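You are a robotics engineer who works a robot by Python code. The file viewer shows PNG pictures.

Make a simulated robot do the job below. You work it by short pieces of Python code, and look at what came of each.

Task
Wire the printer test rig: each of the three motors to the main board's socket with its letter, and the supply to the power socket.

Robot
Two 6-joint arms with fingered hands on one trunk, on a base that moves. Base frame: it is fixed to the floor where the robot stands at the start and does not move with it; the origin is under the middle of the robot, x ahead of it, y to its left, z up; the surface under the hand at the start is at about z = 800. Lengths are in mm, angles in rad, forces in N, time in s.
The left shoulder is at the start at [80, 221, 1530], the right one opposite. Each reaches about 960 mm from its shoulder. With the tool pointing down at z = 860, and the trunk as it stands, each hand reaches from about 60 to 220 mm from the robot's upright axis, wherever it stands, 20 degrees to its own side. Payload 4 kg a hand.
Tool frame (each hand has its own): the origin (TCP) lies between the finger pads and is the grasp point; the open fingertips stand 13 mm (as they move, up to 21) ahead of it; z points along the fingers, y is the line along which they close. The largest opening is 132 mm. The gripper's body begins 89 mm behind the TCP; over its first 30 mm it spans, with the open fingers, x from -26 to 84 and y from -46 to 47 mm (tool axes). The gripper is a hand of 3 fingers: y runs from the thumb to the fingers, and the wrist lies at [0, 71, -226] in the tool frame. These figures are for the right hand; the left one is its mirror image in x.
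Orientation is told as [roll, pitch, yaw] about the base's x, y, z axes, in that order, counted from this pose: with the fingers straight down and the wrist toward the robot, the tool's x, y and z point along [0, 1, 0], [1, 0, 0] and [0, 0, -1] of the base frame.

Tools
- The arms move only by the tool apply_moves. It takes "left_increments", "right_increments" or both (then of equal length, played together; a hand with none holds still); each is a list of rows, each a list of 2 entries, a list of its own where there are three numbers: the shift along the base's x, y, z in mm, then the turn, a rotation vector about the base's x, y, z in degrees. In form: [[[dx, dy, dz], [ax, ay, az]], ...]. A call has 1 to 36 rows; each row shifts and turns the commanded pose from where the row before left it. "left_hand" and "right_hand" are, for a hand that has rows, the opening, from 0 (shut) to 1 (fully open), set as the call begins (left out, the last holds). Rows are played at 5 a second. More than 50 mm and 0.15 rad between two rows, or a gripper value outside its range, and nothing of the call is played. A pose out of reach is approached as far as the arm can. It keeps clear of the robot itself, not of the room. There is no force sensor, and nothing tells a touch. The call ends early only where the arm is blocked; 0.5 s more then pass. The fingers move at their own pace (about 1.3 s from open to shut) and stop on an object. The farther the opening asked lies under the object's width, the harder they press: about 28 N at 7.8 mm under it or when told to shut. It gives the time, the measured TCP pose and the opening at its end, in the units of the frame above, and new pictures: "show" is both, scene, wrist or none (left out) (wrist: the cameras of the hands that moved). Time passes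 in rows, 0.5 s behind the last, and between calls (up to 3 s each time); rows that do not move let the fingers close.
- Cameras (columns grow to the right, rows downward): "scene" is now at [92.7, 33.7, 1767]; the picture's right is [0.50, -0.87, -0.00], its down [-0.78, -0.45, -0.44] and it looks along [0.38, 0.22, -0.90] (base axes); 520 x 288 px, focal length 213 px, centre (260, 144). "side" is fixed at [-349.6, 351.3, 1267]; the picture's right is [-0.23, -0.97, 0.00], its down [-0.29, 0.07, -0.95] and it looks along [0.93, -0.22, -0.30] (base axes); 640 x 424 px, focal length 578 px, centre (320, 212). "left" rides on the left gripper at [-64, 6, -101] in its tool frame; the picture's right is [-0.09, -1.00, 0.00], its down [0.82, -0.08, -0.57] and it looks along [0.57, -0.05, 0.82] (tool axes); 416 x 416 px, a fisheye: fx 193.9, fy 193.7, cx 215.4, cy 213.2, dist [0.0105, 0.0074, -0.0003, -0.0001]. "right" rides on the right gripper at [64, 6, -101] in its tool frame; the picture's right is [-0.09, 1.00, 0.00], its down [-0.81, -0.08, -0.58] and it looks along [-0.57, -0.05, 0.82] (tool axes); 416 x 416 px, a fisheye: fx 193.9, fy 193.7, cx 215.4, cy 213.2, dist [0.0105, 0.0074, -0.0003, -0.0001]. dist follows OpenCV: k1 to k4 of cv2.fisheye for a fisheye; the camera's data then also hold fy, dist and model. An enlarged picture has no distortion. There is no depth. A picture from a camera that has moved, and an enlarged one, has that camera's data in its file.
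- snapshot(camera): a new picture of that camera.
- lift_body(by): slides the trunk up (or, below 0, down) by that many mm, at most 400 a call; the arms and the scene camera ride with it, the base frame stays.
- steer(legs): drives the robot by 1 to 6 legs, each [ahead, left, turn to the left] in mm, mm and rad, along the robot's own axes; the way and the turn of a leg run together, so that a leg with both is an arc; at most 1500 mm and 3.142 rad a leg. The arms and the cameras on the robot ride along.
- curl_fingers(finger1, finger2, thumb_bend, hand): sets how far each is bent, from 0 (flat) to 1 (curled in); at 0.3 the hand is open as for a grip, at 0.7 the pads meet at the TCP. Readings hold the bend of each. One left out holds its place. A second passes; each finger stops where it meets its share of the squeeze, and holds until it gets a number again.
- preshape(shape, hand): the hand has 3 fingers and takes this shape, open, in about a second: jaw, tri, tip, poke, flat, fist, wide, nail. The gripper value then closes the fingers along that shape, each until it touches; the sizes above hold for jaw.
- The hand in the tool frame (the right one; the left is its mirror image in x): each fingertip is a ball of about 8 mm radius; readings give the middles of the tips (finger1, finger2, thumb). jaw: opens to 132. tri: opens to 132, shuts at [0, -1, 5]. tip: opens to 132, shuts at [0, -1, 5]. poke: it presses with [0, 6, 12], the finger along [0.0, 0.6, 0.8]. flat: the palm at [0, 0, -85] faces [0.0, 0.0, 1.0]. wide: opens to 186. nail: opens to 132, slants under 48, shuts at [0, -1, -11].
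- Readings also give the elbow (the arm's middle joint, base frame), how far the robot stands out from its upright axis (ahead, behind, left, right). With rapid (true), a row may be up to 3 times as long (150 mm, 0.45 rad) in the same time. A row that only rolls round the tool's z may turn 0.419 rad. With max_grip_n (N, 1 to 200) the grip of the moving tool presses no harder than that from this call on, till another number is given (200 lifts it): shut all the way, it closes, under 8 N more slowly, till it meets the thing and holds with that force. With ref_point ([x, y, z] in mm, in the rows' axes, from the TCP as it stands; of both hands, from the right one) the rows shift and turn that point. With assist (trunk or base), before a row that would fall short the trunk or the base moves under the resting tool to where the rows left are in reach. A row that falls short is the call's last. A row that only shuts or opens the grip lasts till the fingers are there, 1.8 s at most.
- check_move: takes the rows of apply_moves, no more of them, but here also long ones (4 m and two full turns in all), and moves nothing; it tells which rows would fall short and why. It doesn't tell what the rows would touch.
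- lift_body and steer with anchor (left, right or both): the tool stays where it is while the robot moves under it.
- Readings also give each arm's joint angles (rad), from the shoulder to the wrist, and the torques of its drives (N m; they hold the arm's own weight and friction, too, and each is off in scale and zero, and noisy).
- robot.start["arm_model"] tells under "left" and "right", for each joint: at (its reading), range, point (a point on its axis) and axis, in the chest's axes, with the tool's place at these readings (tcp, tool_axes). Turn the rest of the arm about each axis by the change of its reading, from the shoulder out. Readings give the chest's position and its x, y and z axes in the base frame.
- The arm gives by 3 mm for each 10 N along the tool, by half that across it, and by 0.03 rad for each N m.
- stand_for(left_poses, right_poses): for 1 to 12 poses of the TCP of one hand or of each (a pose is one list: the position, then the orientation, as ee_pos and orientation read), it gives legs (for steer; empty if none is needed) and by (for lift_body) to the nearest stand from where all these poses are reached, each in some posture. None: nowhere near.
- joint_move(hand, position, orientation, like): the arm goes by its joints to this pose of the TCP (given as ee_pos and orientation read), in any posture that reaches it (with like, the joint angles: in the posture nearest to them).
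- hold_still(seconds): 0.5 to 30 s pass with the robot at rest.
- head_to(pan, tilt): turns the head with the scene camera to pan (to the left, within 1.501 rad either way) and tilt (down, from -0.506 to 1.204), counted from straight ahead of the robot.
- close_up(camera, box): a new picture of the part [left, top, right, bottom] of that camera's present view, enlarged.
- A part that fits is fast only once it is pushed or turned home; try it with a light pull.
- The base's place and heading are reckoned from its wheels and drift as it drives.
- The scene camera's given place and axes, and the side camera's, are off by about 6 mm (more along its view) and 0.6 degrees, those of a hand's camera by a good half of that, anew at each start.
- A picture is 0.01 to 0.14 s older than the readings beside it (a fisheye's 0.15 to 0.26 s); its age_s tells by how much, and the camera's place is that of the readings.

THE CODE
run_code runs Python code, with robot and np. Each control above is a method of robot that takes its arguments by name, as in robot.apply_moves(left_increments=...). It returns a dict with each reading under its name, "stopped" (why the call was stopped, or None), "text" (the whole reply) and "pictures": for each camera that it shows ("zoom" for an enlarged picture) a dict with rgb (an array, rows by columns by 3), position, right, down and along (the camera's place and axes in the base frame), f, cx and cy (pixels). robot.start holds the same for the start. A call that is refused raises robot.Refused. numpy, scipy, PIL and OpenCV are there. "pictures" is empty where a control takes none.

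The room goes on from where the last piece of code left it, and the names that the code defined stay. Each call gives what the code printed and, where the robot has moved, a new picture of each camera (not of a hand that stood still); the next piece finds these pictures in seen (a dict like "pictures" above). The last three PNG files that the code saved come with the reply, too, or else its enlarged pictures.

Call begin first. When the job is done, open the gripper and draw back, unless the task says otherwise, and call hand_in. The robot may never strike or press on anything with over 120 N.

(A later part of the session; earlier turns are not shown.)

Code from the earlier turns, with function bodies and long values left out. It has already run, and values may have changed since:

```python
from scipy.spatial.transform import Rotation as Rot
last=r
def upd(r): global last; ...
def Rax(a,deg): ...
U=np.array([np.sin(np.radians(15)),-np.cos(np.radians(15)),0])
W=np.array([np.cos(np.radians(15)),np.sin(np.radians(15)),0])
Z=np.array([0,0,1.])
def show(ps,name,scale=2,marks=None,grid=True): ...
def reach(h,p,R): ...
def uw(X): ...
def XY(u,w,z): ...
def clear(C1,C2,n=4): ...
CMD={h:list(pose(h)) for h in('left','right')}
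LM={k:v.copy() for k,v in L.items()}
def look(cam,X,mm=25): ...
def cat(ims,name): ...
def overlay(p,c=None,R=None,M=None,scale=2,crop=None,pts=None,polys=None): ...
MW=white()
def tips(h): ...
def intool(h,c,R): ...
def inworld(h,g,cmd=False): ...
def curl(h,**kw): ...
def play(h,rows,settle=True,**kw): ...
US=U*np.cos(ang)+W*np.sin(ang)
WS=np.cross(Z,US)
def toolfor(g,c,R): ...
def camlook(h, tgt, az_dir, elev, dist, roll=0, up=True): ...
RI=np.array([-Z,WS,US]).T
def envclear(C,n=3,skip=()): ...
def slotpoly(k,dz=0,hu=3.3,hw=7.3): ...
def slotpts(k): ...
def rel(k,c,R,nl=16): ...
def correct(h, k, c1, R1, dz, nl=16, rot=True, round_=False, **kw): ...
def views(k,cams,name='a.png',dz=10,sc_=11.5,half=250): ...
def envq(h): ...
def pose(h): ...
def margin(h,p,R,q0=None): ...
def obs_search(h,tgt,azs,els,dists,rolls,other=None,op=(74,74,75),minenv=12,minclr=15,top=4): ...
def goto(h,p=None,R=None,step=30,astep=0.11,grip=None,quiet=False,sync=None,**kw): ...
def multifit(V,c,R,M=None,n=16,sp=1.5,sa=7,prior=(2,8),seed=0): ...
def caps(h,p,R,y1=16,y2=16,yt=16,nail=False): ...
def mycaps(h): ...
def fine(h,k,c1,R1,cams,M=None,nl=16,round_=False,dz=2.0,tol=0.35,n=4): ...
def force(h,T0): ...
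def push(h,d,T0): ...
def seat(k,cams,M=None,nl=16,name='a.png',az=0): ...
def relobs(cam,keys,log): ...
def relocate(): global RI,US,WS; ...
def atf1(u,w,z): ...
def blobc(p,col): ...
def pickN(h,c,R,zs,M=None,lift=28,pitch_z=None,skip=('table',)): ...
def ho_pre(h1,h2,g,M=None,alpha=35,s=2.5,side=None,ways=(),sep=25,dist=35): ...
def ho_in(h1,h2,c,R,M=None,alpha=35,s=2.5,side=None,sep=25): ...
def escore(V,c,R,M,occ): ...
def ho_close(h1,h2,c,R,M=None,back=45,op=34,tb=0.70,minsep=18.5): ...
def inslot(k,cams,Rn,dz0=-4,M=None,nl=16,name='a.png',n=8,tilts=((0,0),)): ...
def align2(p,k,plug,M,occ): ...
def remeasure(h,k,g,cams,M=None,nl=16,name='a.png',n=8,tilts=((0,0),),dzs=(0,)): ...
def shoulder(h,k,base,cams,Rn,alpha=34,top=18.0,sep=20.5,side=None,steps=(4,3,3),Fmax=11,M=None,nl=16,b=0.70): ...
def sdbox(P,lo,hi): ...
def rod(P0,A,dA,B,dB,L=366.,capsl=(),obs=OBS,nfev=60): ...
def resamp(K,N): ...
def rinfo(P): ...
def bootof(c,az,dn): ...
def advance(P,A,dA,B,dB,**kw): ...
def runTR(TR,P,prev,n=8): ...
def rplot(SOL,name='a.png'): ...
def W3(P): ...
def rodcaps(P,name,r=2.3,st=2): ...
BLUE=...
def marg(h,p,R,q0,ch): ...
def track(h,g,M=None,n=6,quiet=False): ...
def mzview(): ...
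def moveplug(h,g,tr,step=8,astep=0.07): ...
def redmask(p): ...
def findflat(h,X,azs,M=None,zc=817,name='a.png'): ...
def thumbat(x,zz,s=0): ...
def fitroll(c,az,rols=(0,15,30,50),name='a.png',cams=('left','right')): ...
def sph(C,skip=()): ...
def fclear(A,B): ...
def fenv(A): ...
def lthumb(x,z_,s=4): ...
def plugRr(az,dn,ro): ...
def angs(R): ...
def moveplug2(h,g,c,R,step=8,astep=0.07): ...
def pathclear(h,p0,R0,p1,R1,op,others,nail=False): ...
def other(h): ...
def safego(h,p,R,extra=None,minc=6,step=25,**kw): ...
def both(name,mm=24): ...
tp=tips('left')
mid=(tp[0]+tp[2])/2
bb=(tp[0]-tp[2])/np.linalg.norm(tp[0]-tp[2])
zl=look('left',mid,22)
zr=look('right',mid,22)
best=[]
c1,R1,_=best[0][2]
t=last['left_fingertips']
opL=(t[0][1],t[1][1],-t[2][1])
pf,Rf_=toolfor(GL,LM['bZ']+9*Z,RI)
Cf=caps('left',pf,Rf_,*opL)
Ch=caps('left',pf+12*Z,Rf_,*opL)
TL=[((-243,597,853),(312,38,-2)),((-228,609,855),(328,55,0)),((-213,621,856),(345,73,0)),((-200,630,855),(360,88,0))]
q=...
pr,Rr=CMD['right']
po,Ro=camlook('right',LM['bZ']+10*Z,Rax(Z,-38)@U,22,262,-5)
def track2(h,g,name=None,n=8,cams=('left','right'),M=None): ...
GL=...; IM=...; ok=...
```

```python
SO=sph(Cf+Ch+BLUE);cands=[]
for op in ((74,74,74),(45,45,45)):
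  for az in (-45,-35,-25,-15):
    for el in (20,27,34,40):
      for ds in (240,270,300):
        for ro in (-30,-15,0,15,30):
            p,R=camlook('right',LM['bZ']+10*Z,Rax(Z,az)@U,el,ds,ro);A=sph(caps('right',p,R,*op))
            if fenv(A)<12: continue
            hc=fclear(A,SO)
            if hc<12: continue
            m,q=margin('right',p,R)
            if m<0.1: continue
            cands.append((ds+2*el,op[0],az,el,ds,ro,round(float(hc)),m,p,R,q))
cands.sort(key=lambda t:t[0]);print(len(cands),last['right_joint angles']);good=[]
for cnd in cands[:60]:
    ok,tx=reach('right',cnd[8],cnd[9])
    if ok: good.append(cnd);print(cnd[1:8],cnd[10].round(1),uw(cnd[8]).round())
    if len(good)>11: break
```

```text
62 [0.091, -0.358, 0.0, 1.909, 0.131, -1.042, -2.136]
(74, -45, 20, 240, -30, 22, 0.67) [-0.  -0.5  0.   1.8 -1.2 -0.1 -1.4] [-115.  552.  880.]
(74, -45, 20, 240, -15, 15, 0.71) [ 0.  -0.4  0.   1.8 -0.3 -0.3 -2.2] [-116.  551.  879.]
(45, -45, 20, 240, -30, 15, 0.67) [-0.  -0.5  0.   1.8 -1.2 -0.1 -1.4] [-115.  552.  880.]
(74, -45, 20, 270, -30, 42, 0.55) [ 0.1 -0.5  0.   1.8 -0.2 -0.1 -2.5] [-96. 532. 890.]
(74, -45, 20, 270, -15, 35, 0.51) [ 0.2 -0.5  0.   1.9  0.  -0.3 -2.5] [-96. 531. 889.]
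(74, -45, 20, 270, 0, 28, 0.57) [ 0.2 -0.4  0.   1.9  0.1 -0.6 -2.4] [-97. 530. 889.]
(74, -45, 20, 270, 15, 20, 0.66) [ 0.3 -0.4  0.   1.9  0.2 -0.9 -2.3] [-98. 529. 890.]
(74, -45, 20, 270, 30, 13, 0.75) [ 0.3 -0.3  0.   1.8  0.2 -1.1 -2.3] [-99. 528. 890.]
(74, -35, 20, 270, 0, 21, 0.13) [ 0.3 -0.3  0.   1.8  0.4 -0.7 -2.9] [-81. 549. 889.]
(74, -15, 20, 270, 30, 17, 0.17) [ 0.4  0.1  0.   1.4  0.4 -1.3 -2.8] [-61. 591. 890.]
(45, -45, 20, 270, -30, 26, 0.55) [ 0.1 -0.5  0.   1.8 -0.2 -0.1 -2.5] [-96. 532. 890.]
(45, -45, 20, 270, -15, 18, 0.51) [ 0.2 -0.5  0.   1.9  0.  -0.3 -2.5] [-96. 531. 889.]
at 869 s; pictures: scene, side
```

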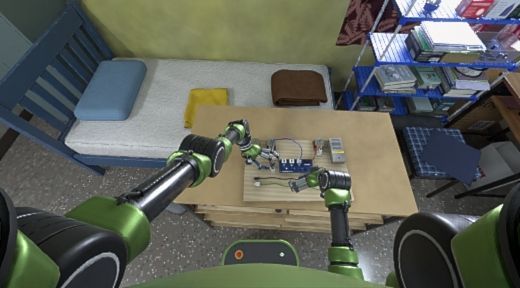

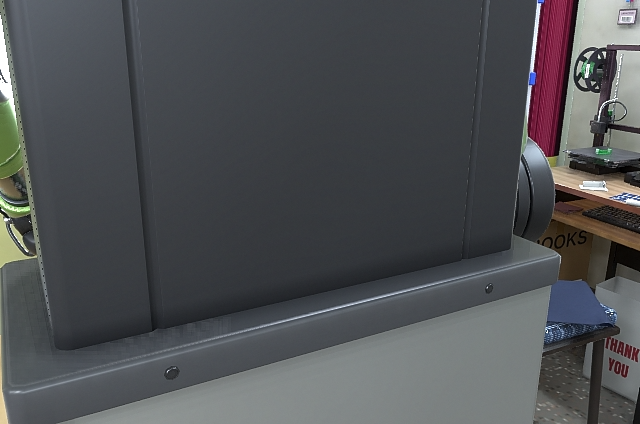

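```python
po,Ro=camlook('right',LM['bZ']+10*Z,Rax(Z,-17)@U,20,270,30)
ok=safego('right',po-12*W+8*U,Ro)
if ok:
    upd(robot.preshape(shape='jaw',hand='right'));upd(robot.hold_still(seconds=0.7))
    ok=safego('right',po,Ro)
print(clear(mycaps('right'),Cf+Ch,2),clear(mycaps('right'),BLUE,1))
IM=[]
for pos,an in TL[:2]:
    if not ok: break
    p,Rt=toolfor(GL,XY(*pos),plugRr(*an));ok=safego('left',p,Rt,step=6,astep=0.06,sync=False)
    GL,ims=track2('left',GL);IM+=ims
if IM: cat(IM,'a.png')
show([look('right',LM['mZ']+15*Z,45)],'b.png',scale=1.2,grid=False)
```

```text
clear 40.6 [99.0, 67.1]
  clear 24.4 [99.0, 71.5]
[(13.2, 'f22', 'cam'), (16.8, 'f22', 'cam')] [(71.4, 't2', 'plugbY')]
  clear 9.6 [99.0, 39.9]
[-243.7  596.5  854.6] (311, 37, -6) (159, 0.48, 0.84, 0.8) [-6.  -7.3  4.2] turned [-3. -1. -1.] [[-12.3, 2.9, -0.1], [12.0, 44.2, 5.0], [-0.4, -17.0, 4.3]]
  clear 22.5 [99.0, 48.8]
[-227.   609.2  855.8] (323, 53, -6) (157, 0.44, 0.83, 0.82) [-6.1 -7.5  4. ] turned [-2. -2. -3.] [[-12.0, 1.8, -0.2], [12.0, 44.2, 5.0], [-0.4, -17.0, 4.3]]
at 879 s; pictures: scene, right, left, side, a.png, b.png
```

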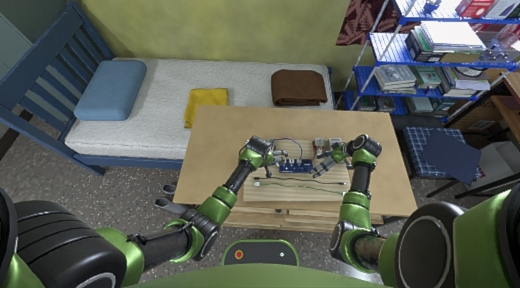

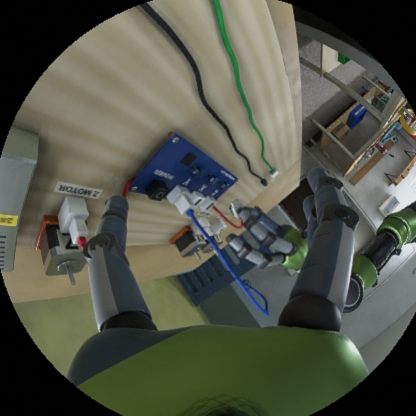

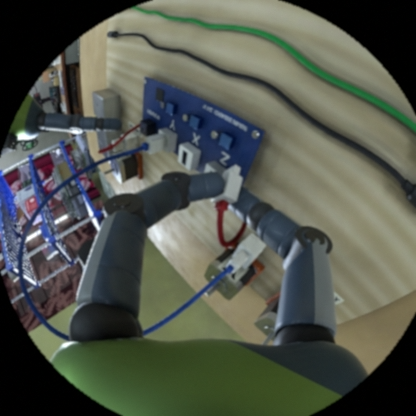

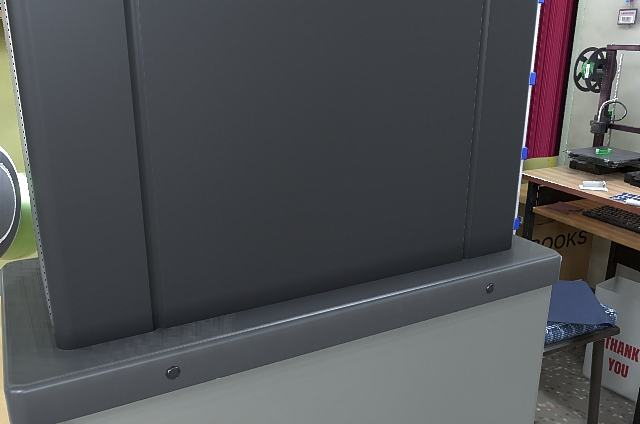

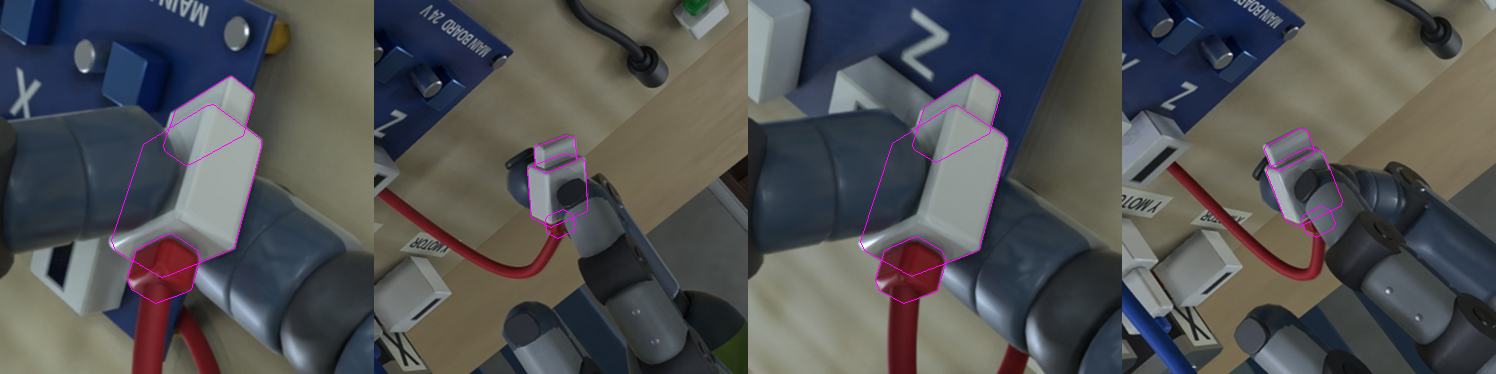

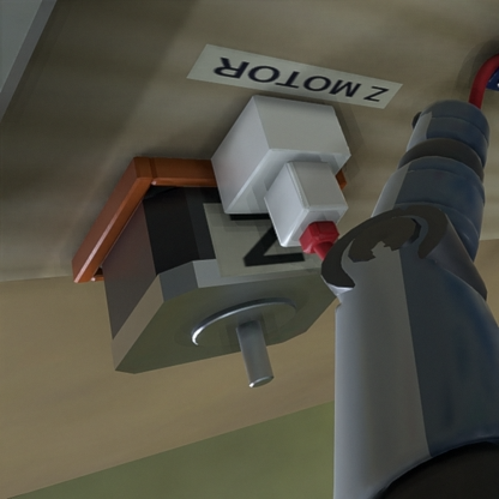

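```python
print([uw(x).round() for x in tips('right')])
IM=[]
for pos,an in [((-213,621,856),(343,72,0)),((-201,629,855),(360,86,0))]:
    p,Rt=toolfor(GL,XY(*pos),plugRr(*an));ok=safego('left',p,Rt,step=5,astep=0.05,sync=False,minc=4)
    GL,ims=track2('left',GL);IM+=ims
    if not ok: break
cat(IM,'a.png')
show([look('right',LM['mZ']+15*Z,45),look('right',LM['bZ']+15*Z,50)],'b.png',scale=1.4,grid=False)
```

```text
[array([-86., 521., 918.]), array([-101.,  536.,  929.]), array([-37., 642., 847.])]
  clear 13.6 [86.5, 43.5]
[-212.1  621.   857.7] (333, 70, -12) (137, 0.55, 0.77, 0.73) [-6.1 -7.6  4.2] turned [-2. -2. -3.] [[-12.0, 1.8, -0.2], [12.0, 44.2, 5.0], [-0.4, -17.0, 4.3]]
  clear 9.7 [31.7, 24.7]
[-201.   628.9  854.5] (349, 86, -11) (148, 0.5, 0.76, 0.76) [-5.8 -7.7  4.7] turned [ 0. -1. -1.] [[-12.0, 1.8, -0.2], [12.0, 44.2, 5.0], [-0.4, -17.0, 4.3]]
at 885 s; pictures: scene, left, side, a.png, b.png
```

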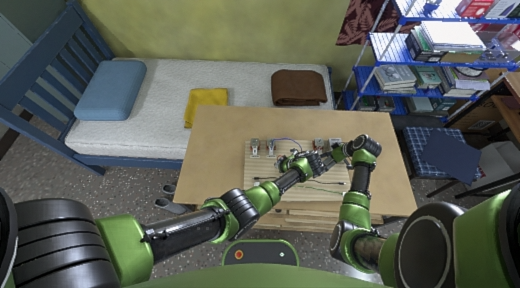

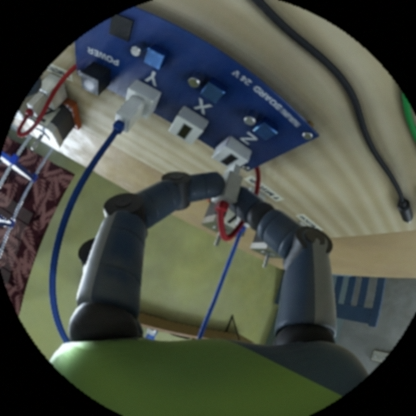

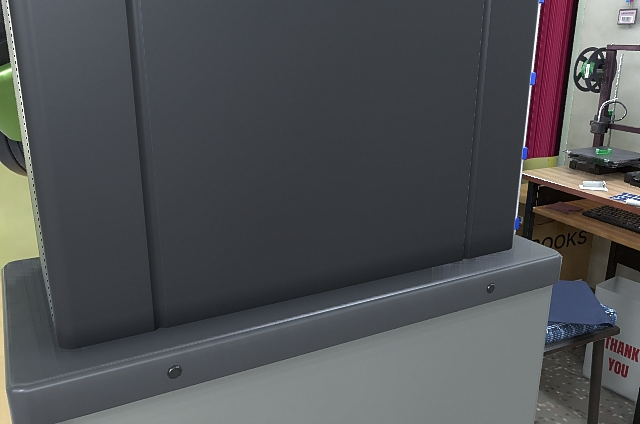

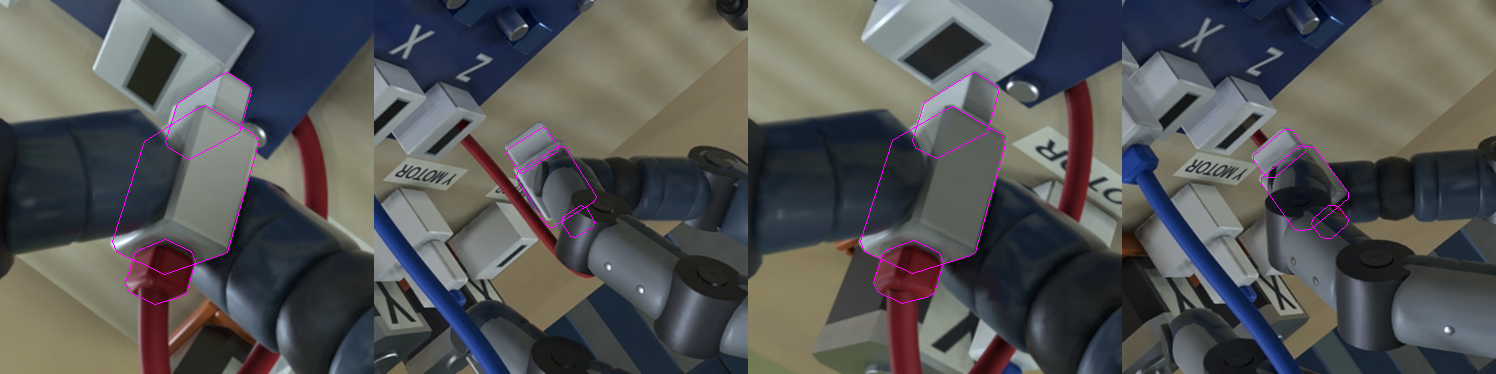

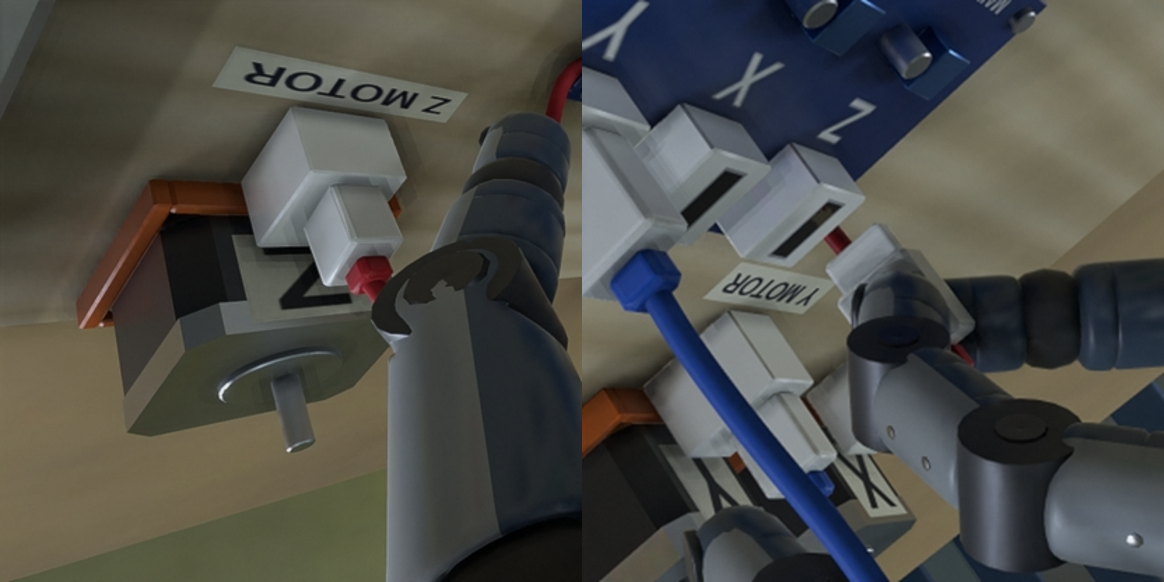

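```python
c1,R1=remeasure('left','bZ',GL,['left','right'],name='b.png')
g=intool('left',c1,R1);correct('left','bZ',c1,R1,4,astep=0.04,step=2)
c1,R1=remeasure('left','bZ',g,['left','right'],name='a.png')
```

```text
align left 43 shift [0. 0. 0.] bias -0.03 med 0.23
   align right 52 shift [ 0.  0. -0.] bias 0.23 med 0.27
bZ tip du -2.91 dw -4.48 dz 7.00 | tilt u 3.6 w 0.3 yaw 1.0 (152, 0.49, 0.86, 0.74) in tool [-6.2 -9.4  2.3]
  tips [array([-1. , -1.1, 12.8]), array([-21.1,  34.8,  39.5]), array([-0.2,  2.1, -9.5])] [[-12.0, 1.8, -0.2], [12.0, 44.2, 5.0], [-0.4, -17.0, 4.3]]
   align left 43 shift [-0.01  0.    0.01] bias 1.5 med 0.21
   align right 52 shift [-0.02 -0.06  0.01] bias 0.32 med 0.39
bZ tip du 0.52 dw -0.01 dz 4.23 | tilt u 0.2 w 0.3 yaw -0.7 (157, 0.5, 0.87, 0.75) in tool [ -7.6 -10.    3.1]
  tips [array([-2.6, -0.2, 12.8]), array([-22.5,  36.1,  39. ]), array([-1.8,  2.7, -9.5])] [[-12.0, 1.8, -0.2], [12.0, 44.2, 5.0], [-0.4, -17.0, 4.3]]
at 887 s; pictures: scene, left, side, b.png, a.png
```

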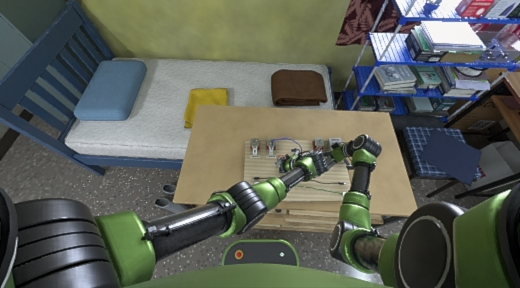

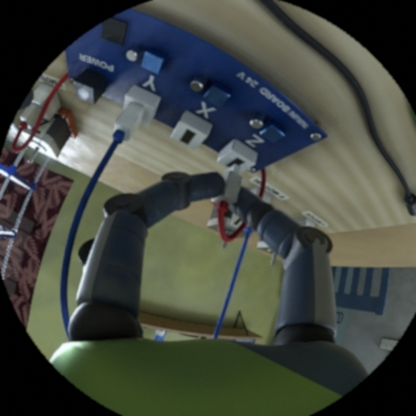

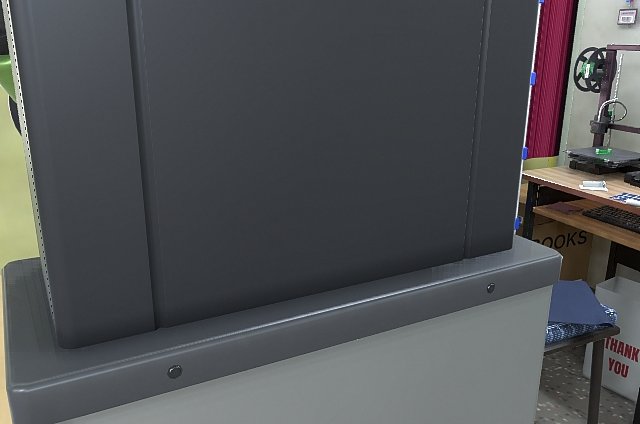

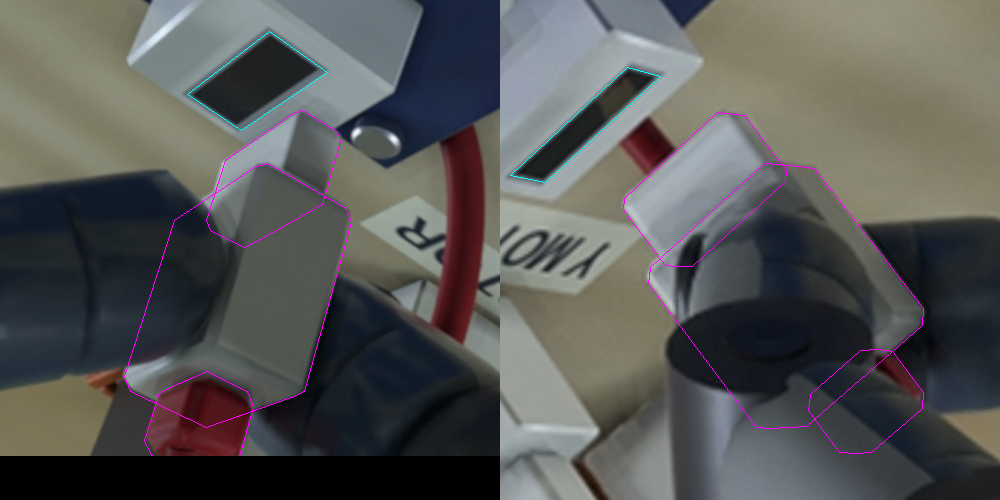

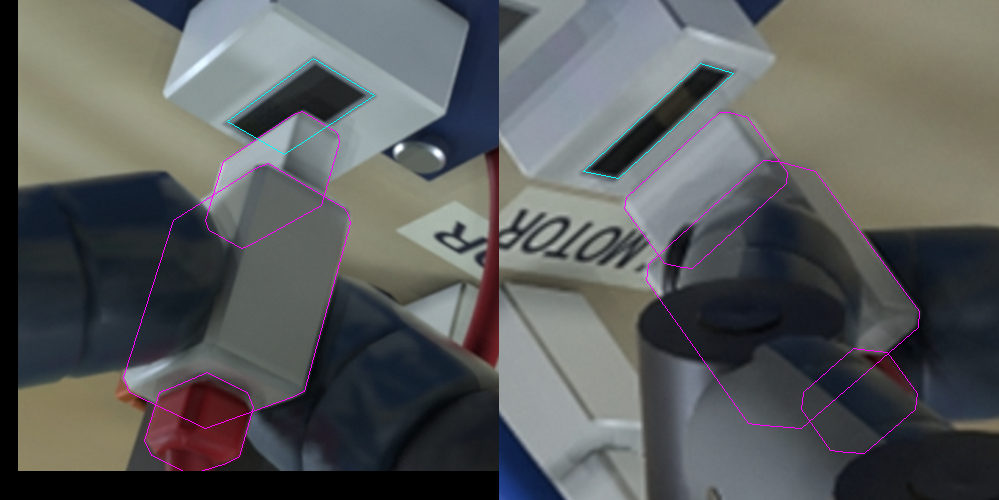

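```python
c1,R1=fine('left','bZ',c1,R1,['left','right'],tol=0.5,n=3)
T0=envq('left')
push('left',4,T0);push('left',3,T0);views('bZ',['left','right'],'b.png',sc_=14)
push('left',3,T0);views('bZ',['left','right'],'c.png',sc_=14)
```

```text
tip du -1.36 dw 3.08 dz -0.57 | tilt u 1.4 w -2.3 yaw -1.9
tip du 1.52 dw -1.61 dz 3.84 | tilt u 0.9 w -2.3 yaw -0.2
tip du -0.24 dw -1.46 dz 1.85 | tilt u 5.8 w -1.6 yaw -0.8
  push 4 z 856.5 lag [-0.9  0.8  1.5] F 2.2 [-12.0, 1.8, -0.2] [-0.4, -17.0, 4.3]
  push 3 z 854.4 lag [0.8 0.3 2.4] F 7.7 [-12.0, 1.8, -0.2] [-0.4, -17.0, 4.3]
  push 3 z 850.1 lag [-1.   0.8  1.1] F 3.0 [-11.6, 1.5, -1.8] [0.1, -14.4, 5.4]
at 895 s; pictures: scene, left, side, a.png, b.png, c.png
```

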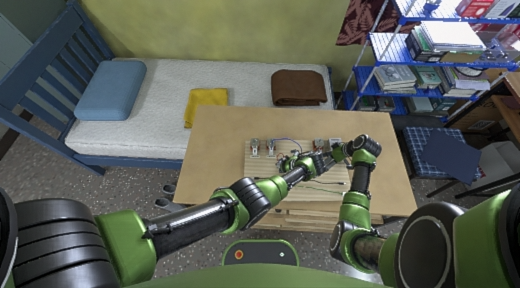

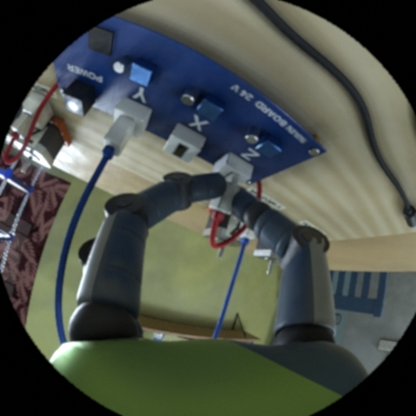

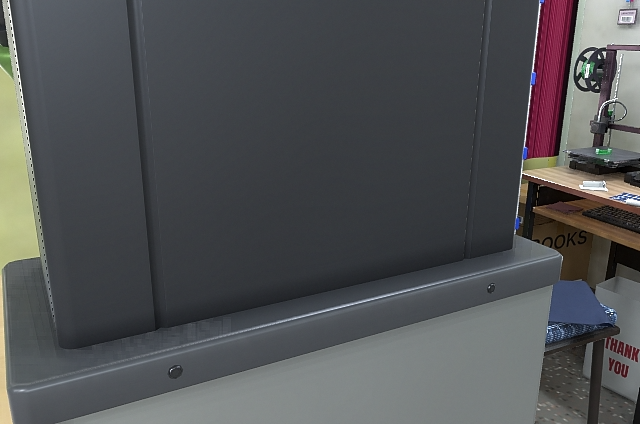

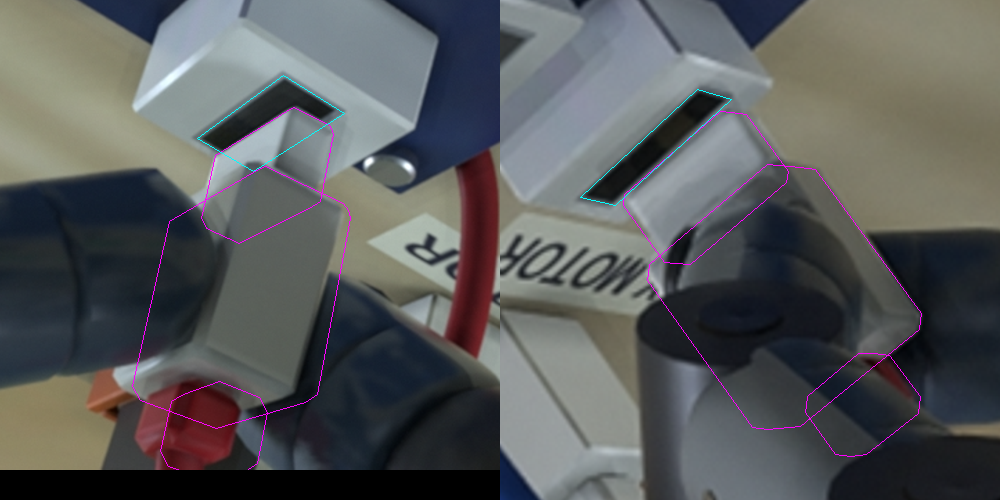

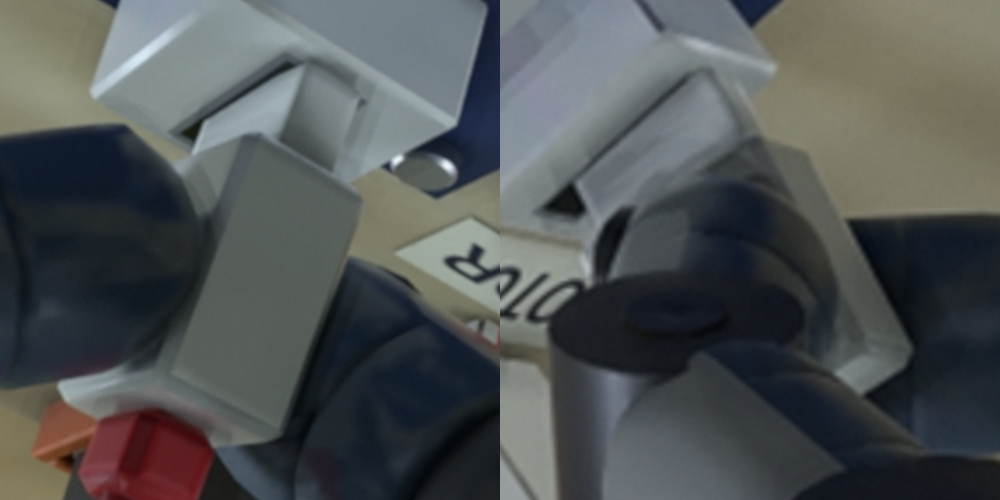

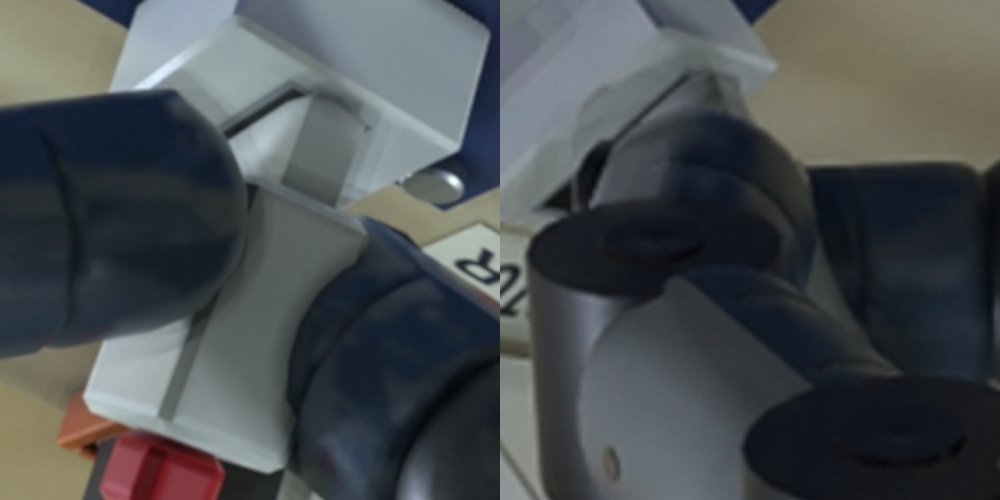

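```python
def wide(k,cams,Rn,tilts,offs,M=None,nl=16,name='a.png',n=5,mm=26):
    M=M or MW;V=[look(cam,LM[k]+14*Z,mm) for cam in cams];best=[]
    for tu,tw in tilts:
      for off in offs:
        R0=Rax(WS,-tu)@Rax(US,tw)@Rn;c0=LM[k]+XY(*off)-nl*R0[:,0]
        r=multifit(V,c0,R0,M,n=n,sp=0.8,sa=4,prior=(2,6));best.append(r)
    best.sort(key=lambda r:-r[2][-1])
    for r in best[:3]: print(rel(k,r[0],r[1],nl),r[2])
    c1,R1,qf=best[0]
    cat([overlay(v,c1,R1,M,scale=12/(v['f']/np.linalg.norm(c1-v['position'])),polys=[slotpoly(k) if k not in('sup','bP') else slotpts(k)[0]],crop=(c1+3*R1[:,0],280)) for v in V],name)
    return c1,R1
c1,R1=wide('bZ',['left','right'],RI,[(0,-8),(0,-18),(0,-28)],[(0,-1.5,-0.5),(0,-1.5,1.5)])
print([(R1.T@(x-c1)).round(1) for x in tips('left')])
show([look('left',LM['bZ']+14*Z,34),look('right',LM['bZ']+14*Z,20)],'b.png',scale=1.4,grid=False)
```

```text
tip du -0.84 dw 1.23 dz -2.11 | tilt u 4.3 w -17.3 yaw -2.6 (94, 0.4, 0.85, 0.72)
tip du -0.88 dw 1.26 dz -2.12 | tilt u 4.3 w -17.3 yaw -2.6 (93, 0.45, 0.83, 0.72)
tip du -0.85 dw 1.24 dz -2.12 | tilt u 4.3 w -17.2 yaw -2.7 (95, 0.4, 0.85, 0.72)
[array([ 4.1, -6.6, 12.8]), array([-22.7,  24.5,  40.1]), array([ 2.9, -1.2, -7.5])]
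at 895 s; pictures: a.png, b.png
```

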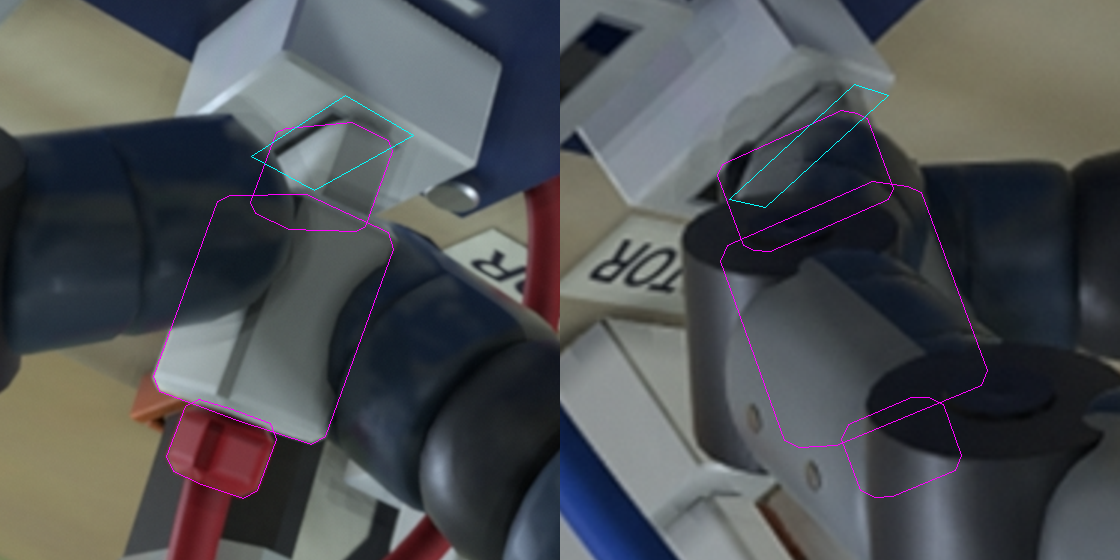

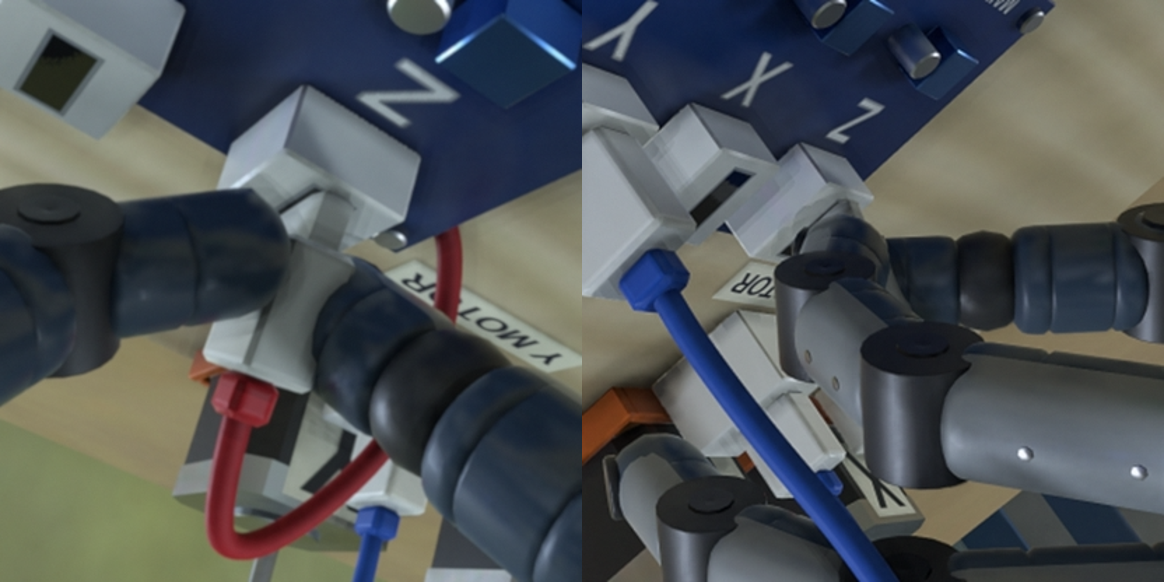

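```python
g=intool('left',c1,R1)
goto('left',CMD['left'][0]+8*Z,step=1.5,quiet=True,sync=False)
print(last['left_fingertips'])
c1,R1=remeasure('left','bZ',g,['left','right'],name='a.png',tilts=((0,0),(0,-6),(-4,5)),dzs=(0,1.5),n=5)
```

```text
[[-11.6, 1.5, -1.8], [12.0, 44.2, 5.0], [0.1, -14.4, 5.4]]
   align left 48 shift [0.   0.01 0.01] bias 1.68 med 0.14
   align right 36 shift [0.01 0.04 0.02] bias 0.57 med 0.17
bZ tip du -0.47 dw -1.94 dz 4.13 | tilt u 4.1 w -19.5 yaw -1.9 (114, 0.45, 0.82, 0.73) in tool [-1.8 -8.1  3. ]
  tips [array([ 2.8, -4.9, 13.4]), array([-25.2,  24.7,  41.1]), array([ 1.4,  0.7, -6.8])] [[-11.6, 1.5, -1.8], [12.0, 44.2, 5.0], [0.1, -14.4, 5.4]]
at 898 s; pictures: scene, left, side, a.png
```

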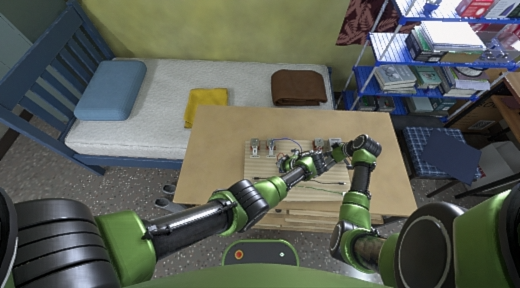

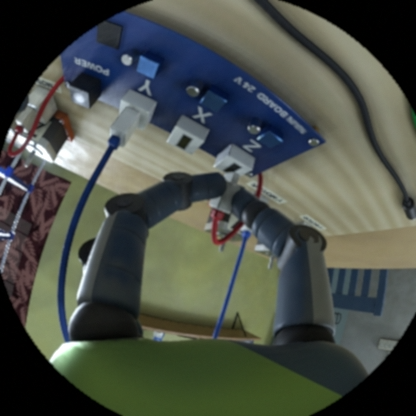

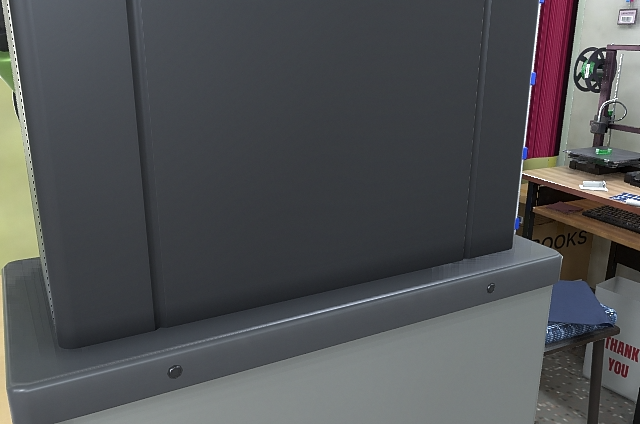

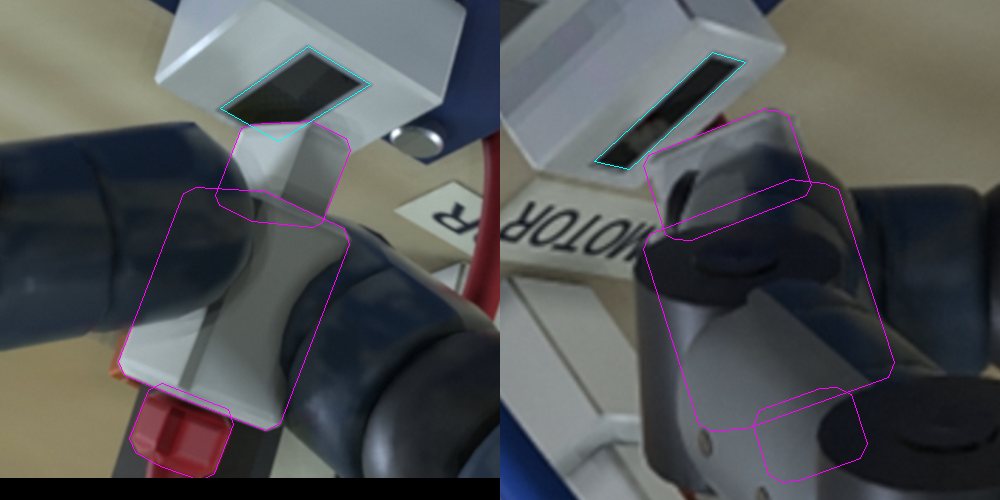

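```python
g=intool('left',c1,R1);t=last['left_fingertips'];opL=(t[0][1],t[1][1],-t[2][1])
pf,Rf_=toolfor(g,LM['bZ']+11*Z,RI);Cf=caps('left',pf,Rf_,*opL)
print(envclear(Cf,5),clear(Cf,BLUE,1),clear(Cf,mycaps('right'),1),reach('left',pf+10*Z,Rf_)[0])
correct('left','bZ',c1,R1,5,astep=0.04,step=2)
c1,R1=remeasure('left','bZ',g,['left','right'],name='a.png',tilts=((0,0),(0,-5)),n=6)
```

```text
[(-6.9, 'f12', 'socks'), (-1.1, 't2', 'socks'), (4.6, 'f11', 'socks'), (4.6, 't1', 'socks'), (6.1, 'f12', 'pcb')] [(14.5, 'f21', 'blue18')] [(1.4, 'wr', 'f22')] False
   align left 52 shift [0. 0. 0.] bias 0.78 med 0.47
   align right 45 shift [ 0.01  0.01 -0.01] bias 0.13 med 0.37
bZ tip du -1.36 dw -3.50 dz 5.90 | tilt u 0.2 w -10.7 yaw 0.8 (91, 0.49, 0.91, 0.72) in tool [-1.8 -7.6  2.8]
  tips [array([ 3.9, -5.5, 12.7]), array([-28.8,  20.1,  40.6]), array([ 1.9,  0.5, -7.6])] [[-12.0, 1.0, -2.5], [12.0, 44.2, 5.0], [-0.1, -15.0, 5.0]]
at 903 s; pictures: scene, left, side, a.png
```

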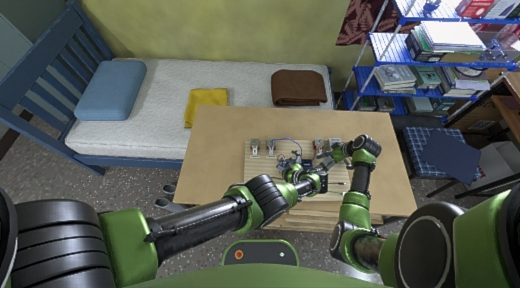

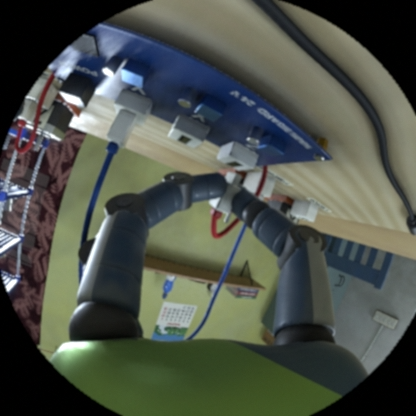

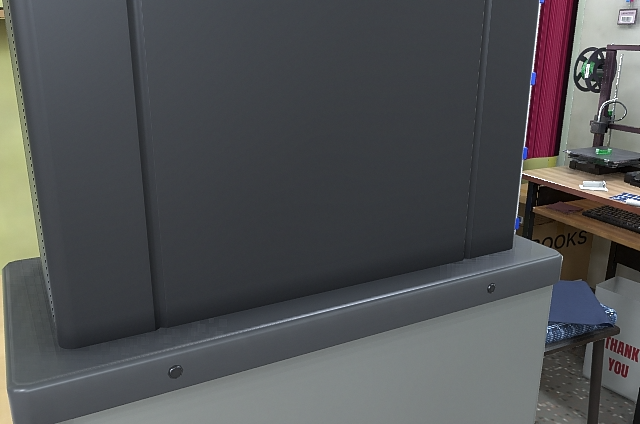

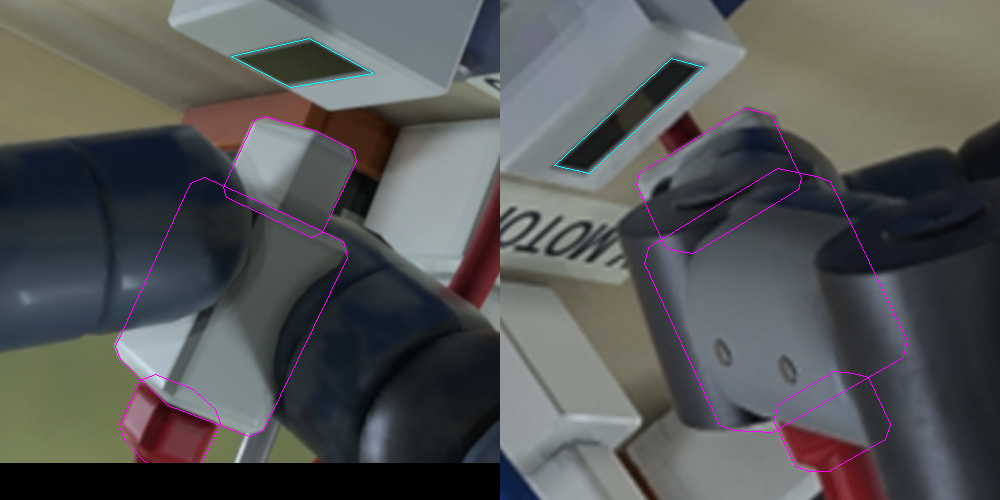

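```python
print(clear(mycaps('left'),mycaps('right'),2))
curl('right',finger1=0.5,finger2=0.5)
print(clear(mycaps('left'),mycaps('right'),2))
g=intool('left',c1,R1)
def nudge(h,k,c1,R1,tgt,nl=16):
    d=LM[k]+tgt[0]*US+tgt[1]*WS+tgt[2]*Z-(c1+nl*R1[:,0]);goto(h,CMD[h][0]+d,step=1.5,quiet=True,sync=False)
print(reach('left',CMD['left'][0]-11*Z+3*W,CMD['left'][1])[1][:250])
nudge('left','bZ',c1,R1,(0,0.3,3))
c1,R1=remeasure('left','bZ',g,['left','right'],name='a.png',tilts=((0,0),),n=10)
```

```text
[(7.2, 'wr', 'f22'), (18.6, 'wr', 'f12')]
right tips [[11.2, 45.6, 6.8], [-11.7, 45.3, 7.0], [0.9, -74.8, 4.3]] [0.48, 0.47, 0.3]
[(32.5, 'wr', 'f22'), (34.9, 'palm', 'f22')]
left hand would fall short: row 1 (row 1: the arm is stretched; short by 12.0 mm and 0.052 rad; the last pose is in reach with the trunk moved by -100.0 mm; with assist the robot looks for a place from which the rows are in reach)
left fingertips at 
!! ['left hand out of reach, approached as far as the arm can: row 3 (row 3: the arm is stretched; short by 3.0 mm and 0.0 rad)']
left at uw [-193.2  631.5  859.4] err [-3.2 -3.7  3.4] [-1.5  2.2  0.2] q [-1.    0.7   0.    0.2  -0.81 -1.48  0.62]
   align left 52 shift [-0. -0. -0.] bias 0.76 med 0.52
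   align right 45 shift [ 0.01  0.01 -0.01] bias 0.15 med 0.36
bZ tip du -1.42 dw -3.73 dz 5.88 | tilt u -0.1 w -12.0 yaw 0.6 (92, 0.47, 0.9, 0.74) in tool [-1.8 -7.6  2.9]
  tips [array([ 3.9, -5.5, 12.7]), array([-29.5,  19.4,  40.4]), array([ 2.4,  1.2, -7.8])] [[-12.0, 1.0, -2.5], [12.0, 44.2, 5.0], [-0.3, -15.1, 6.0]]
at 907 s; pictures: scene, right, side, a.png
```

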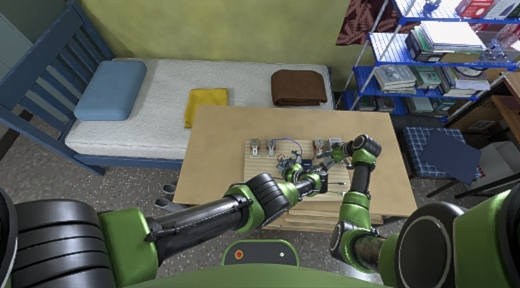

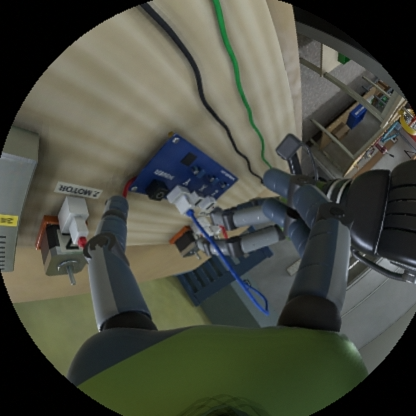

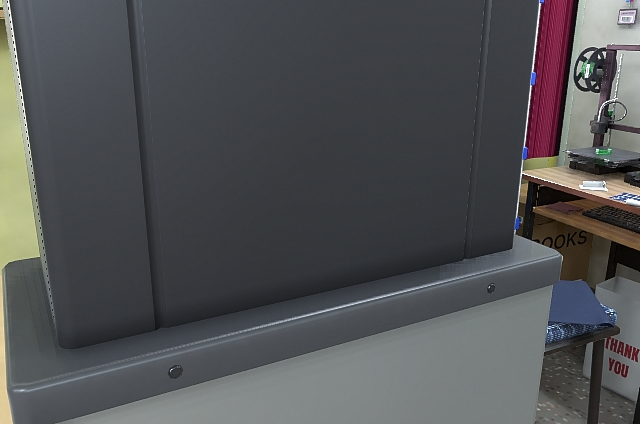

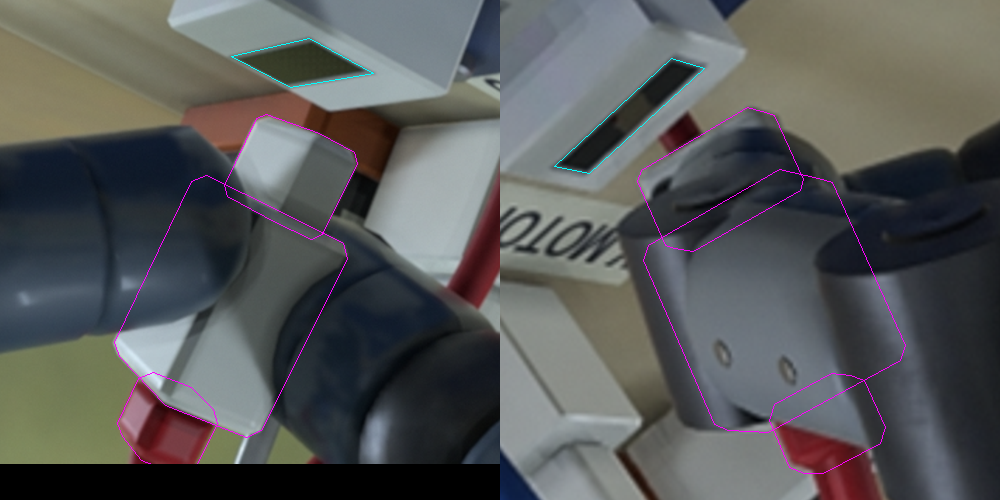

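```python
goto('left',CMD['left'][0]+3*Z,step=1.5,quiet=True,sync=False)
pb={h:pose(h) for h in ('left','right')}
r=upd(robot.lift_body(by=-40,anchor='both'));upd(robot.hold_still(seconds=0.7))
for h in ('left','right'): CMD[h]=list(pose(h));print(uw(pose(h)[0]-pb[h][0]).round(1),np.array(last[h+'_joint angles']).round(2))
print(reach('left',CMD['left'][0]-16*Z+3*W,CMD['left'][1])[1][:150])
c1,R1=remeasure('left','bZ',g,['left','right'],name='a.png',tilts=((0,0),),n=10)
```

```text
[ 0.3 -0.1  0.5] [-1.    0.46  0.    0.79 -0.82 -1.72  0.37]
[-0.3  0.2 -0.2] [ 0.39  0.06  0.    1.61  0.43 -1.41 -2.75]
every row is in reach
left fingertips at the last pose, as now bent (base frame): [[559.0, 344.0, 839.0], [597.0, 324.0, 867.0], [560.0, 365.0, 840.0]
   align left 52 shift [-0. -0.  0.] bias 1.06 med 0.54
   align right 52 shift [ 0.01  0.02 -0.01] bias 0.22 med 0.38
bZ tip du -2.55 dw -4.77 dz 9.14 | tilt u -0.3 w -17.0 yaw 0.5 (89, 0.47, 0.87, 0.69) in tool [-1.9 -8.6  2.7]
  tips [array([ 4. , -4.7, 13.6]), array([-31.6,  17.1,  41.1]), array([ 1.9,  1.9, -7. ])] [[-12.0, 1.0, -2.5], [12.0, 44.2, 5.0], [-0.3, -15.1, 6.0]]
at 913 s; pictures: scene, left, side, a.png
```

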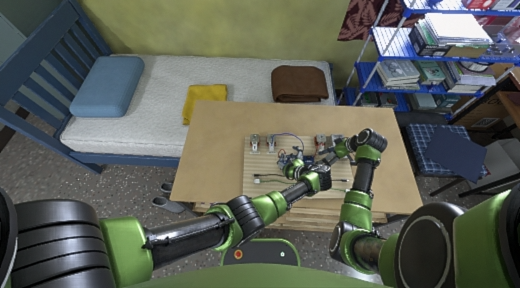

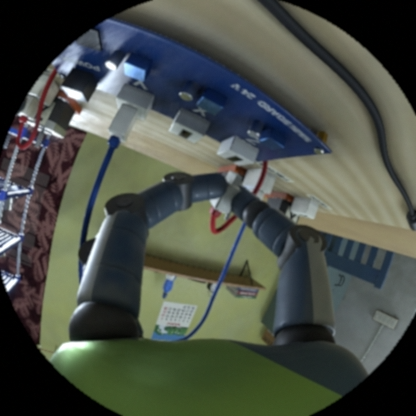

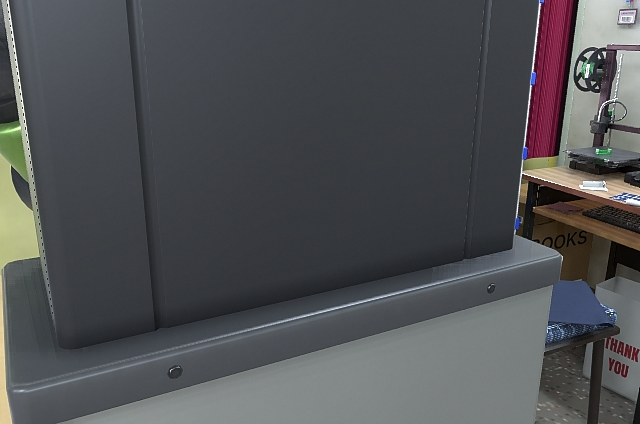

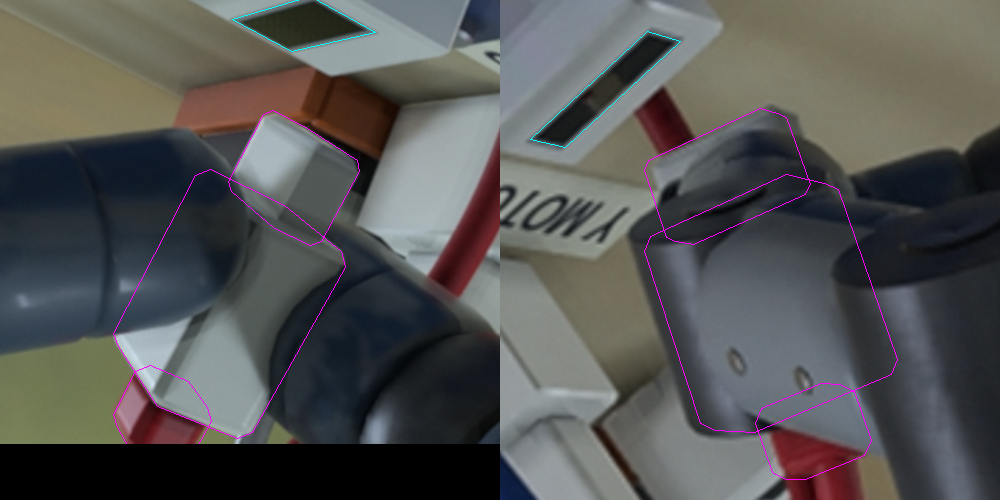

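```python
g=intool('left',c1,R1);nudge('left','bZ',c1,R1,(0,0.3,3.2))
c1,R1=remeasure('left','bZ',g,['left','right'],name='a.png',tilts=((0,0),),n=10)
```

```text
align left 52 shift [-0.  0.  0.] bias 0.61 med 0.6
   align right 36 shift [0.25 0.93 0.12] bias 0.46 med 0.25
bZ tip du 0.04 dw 0.29 dz 3.69 | tilt u -1.1 w -17.9 yaw 0.2 (100, 0.39, 0.86, 0.77) in tool [-1.8 -8.2  3.4]
  tips [array([ 3.9, -5.3, 13.5]), array([-32.4,  16.1,  40.4]), array([ 2.1,  1.1, -7.1])] [[-12.0, 1.0, -2.5], [12.0, 44.2, 5.0], [-0.3, -15.1, 6.0]]
at 915 s; pictures: scene, left, side, a.png
```

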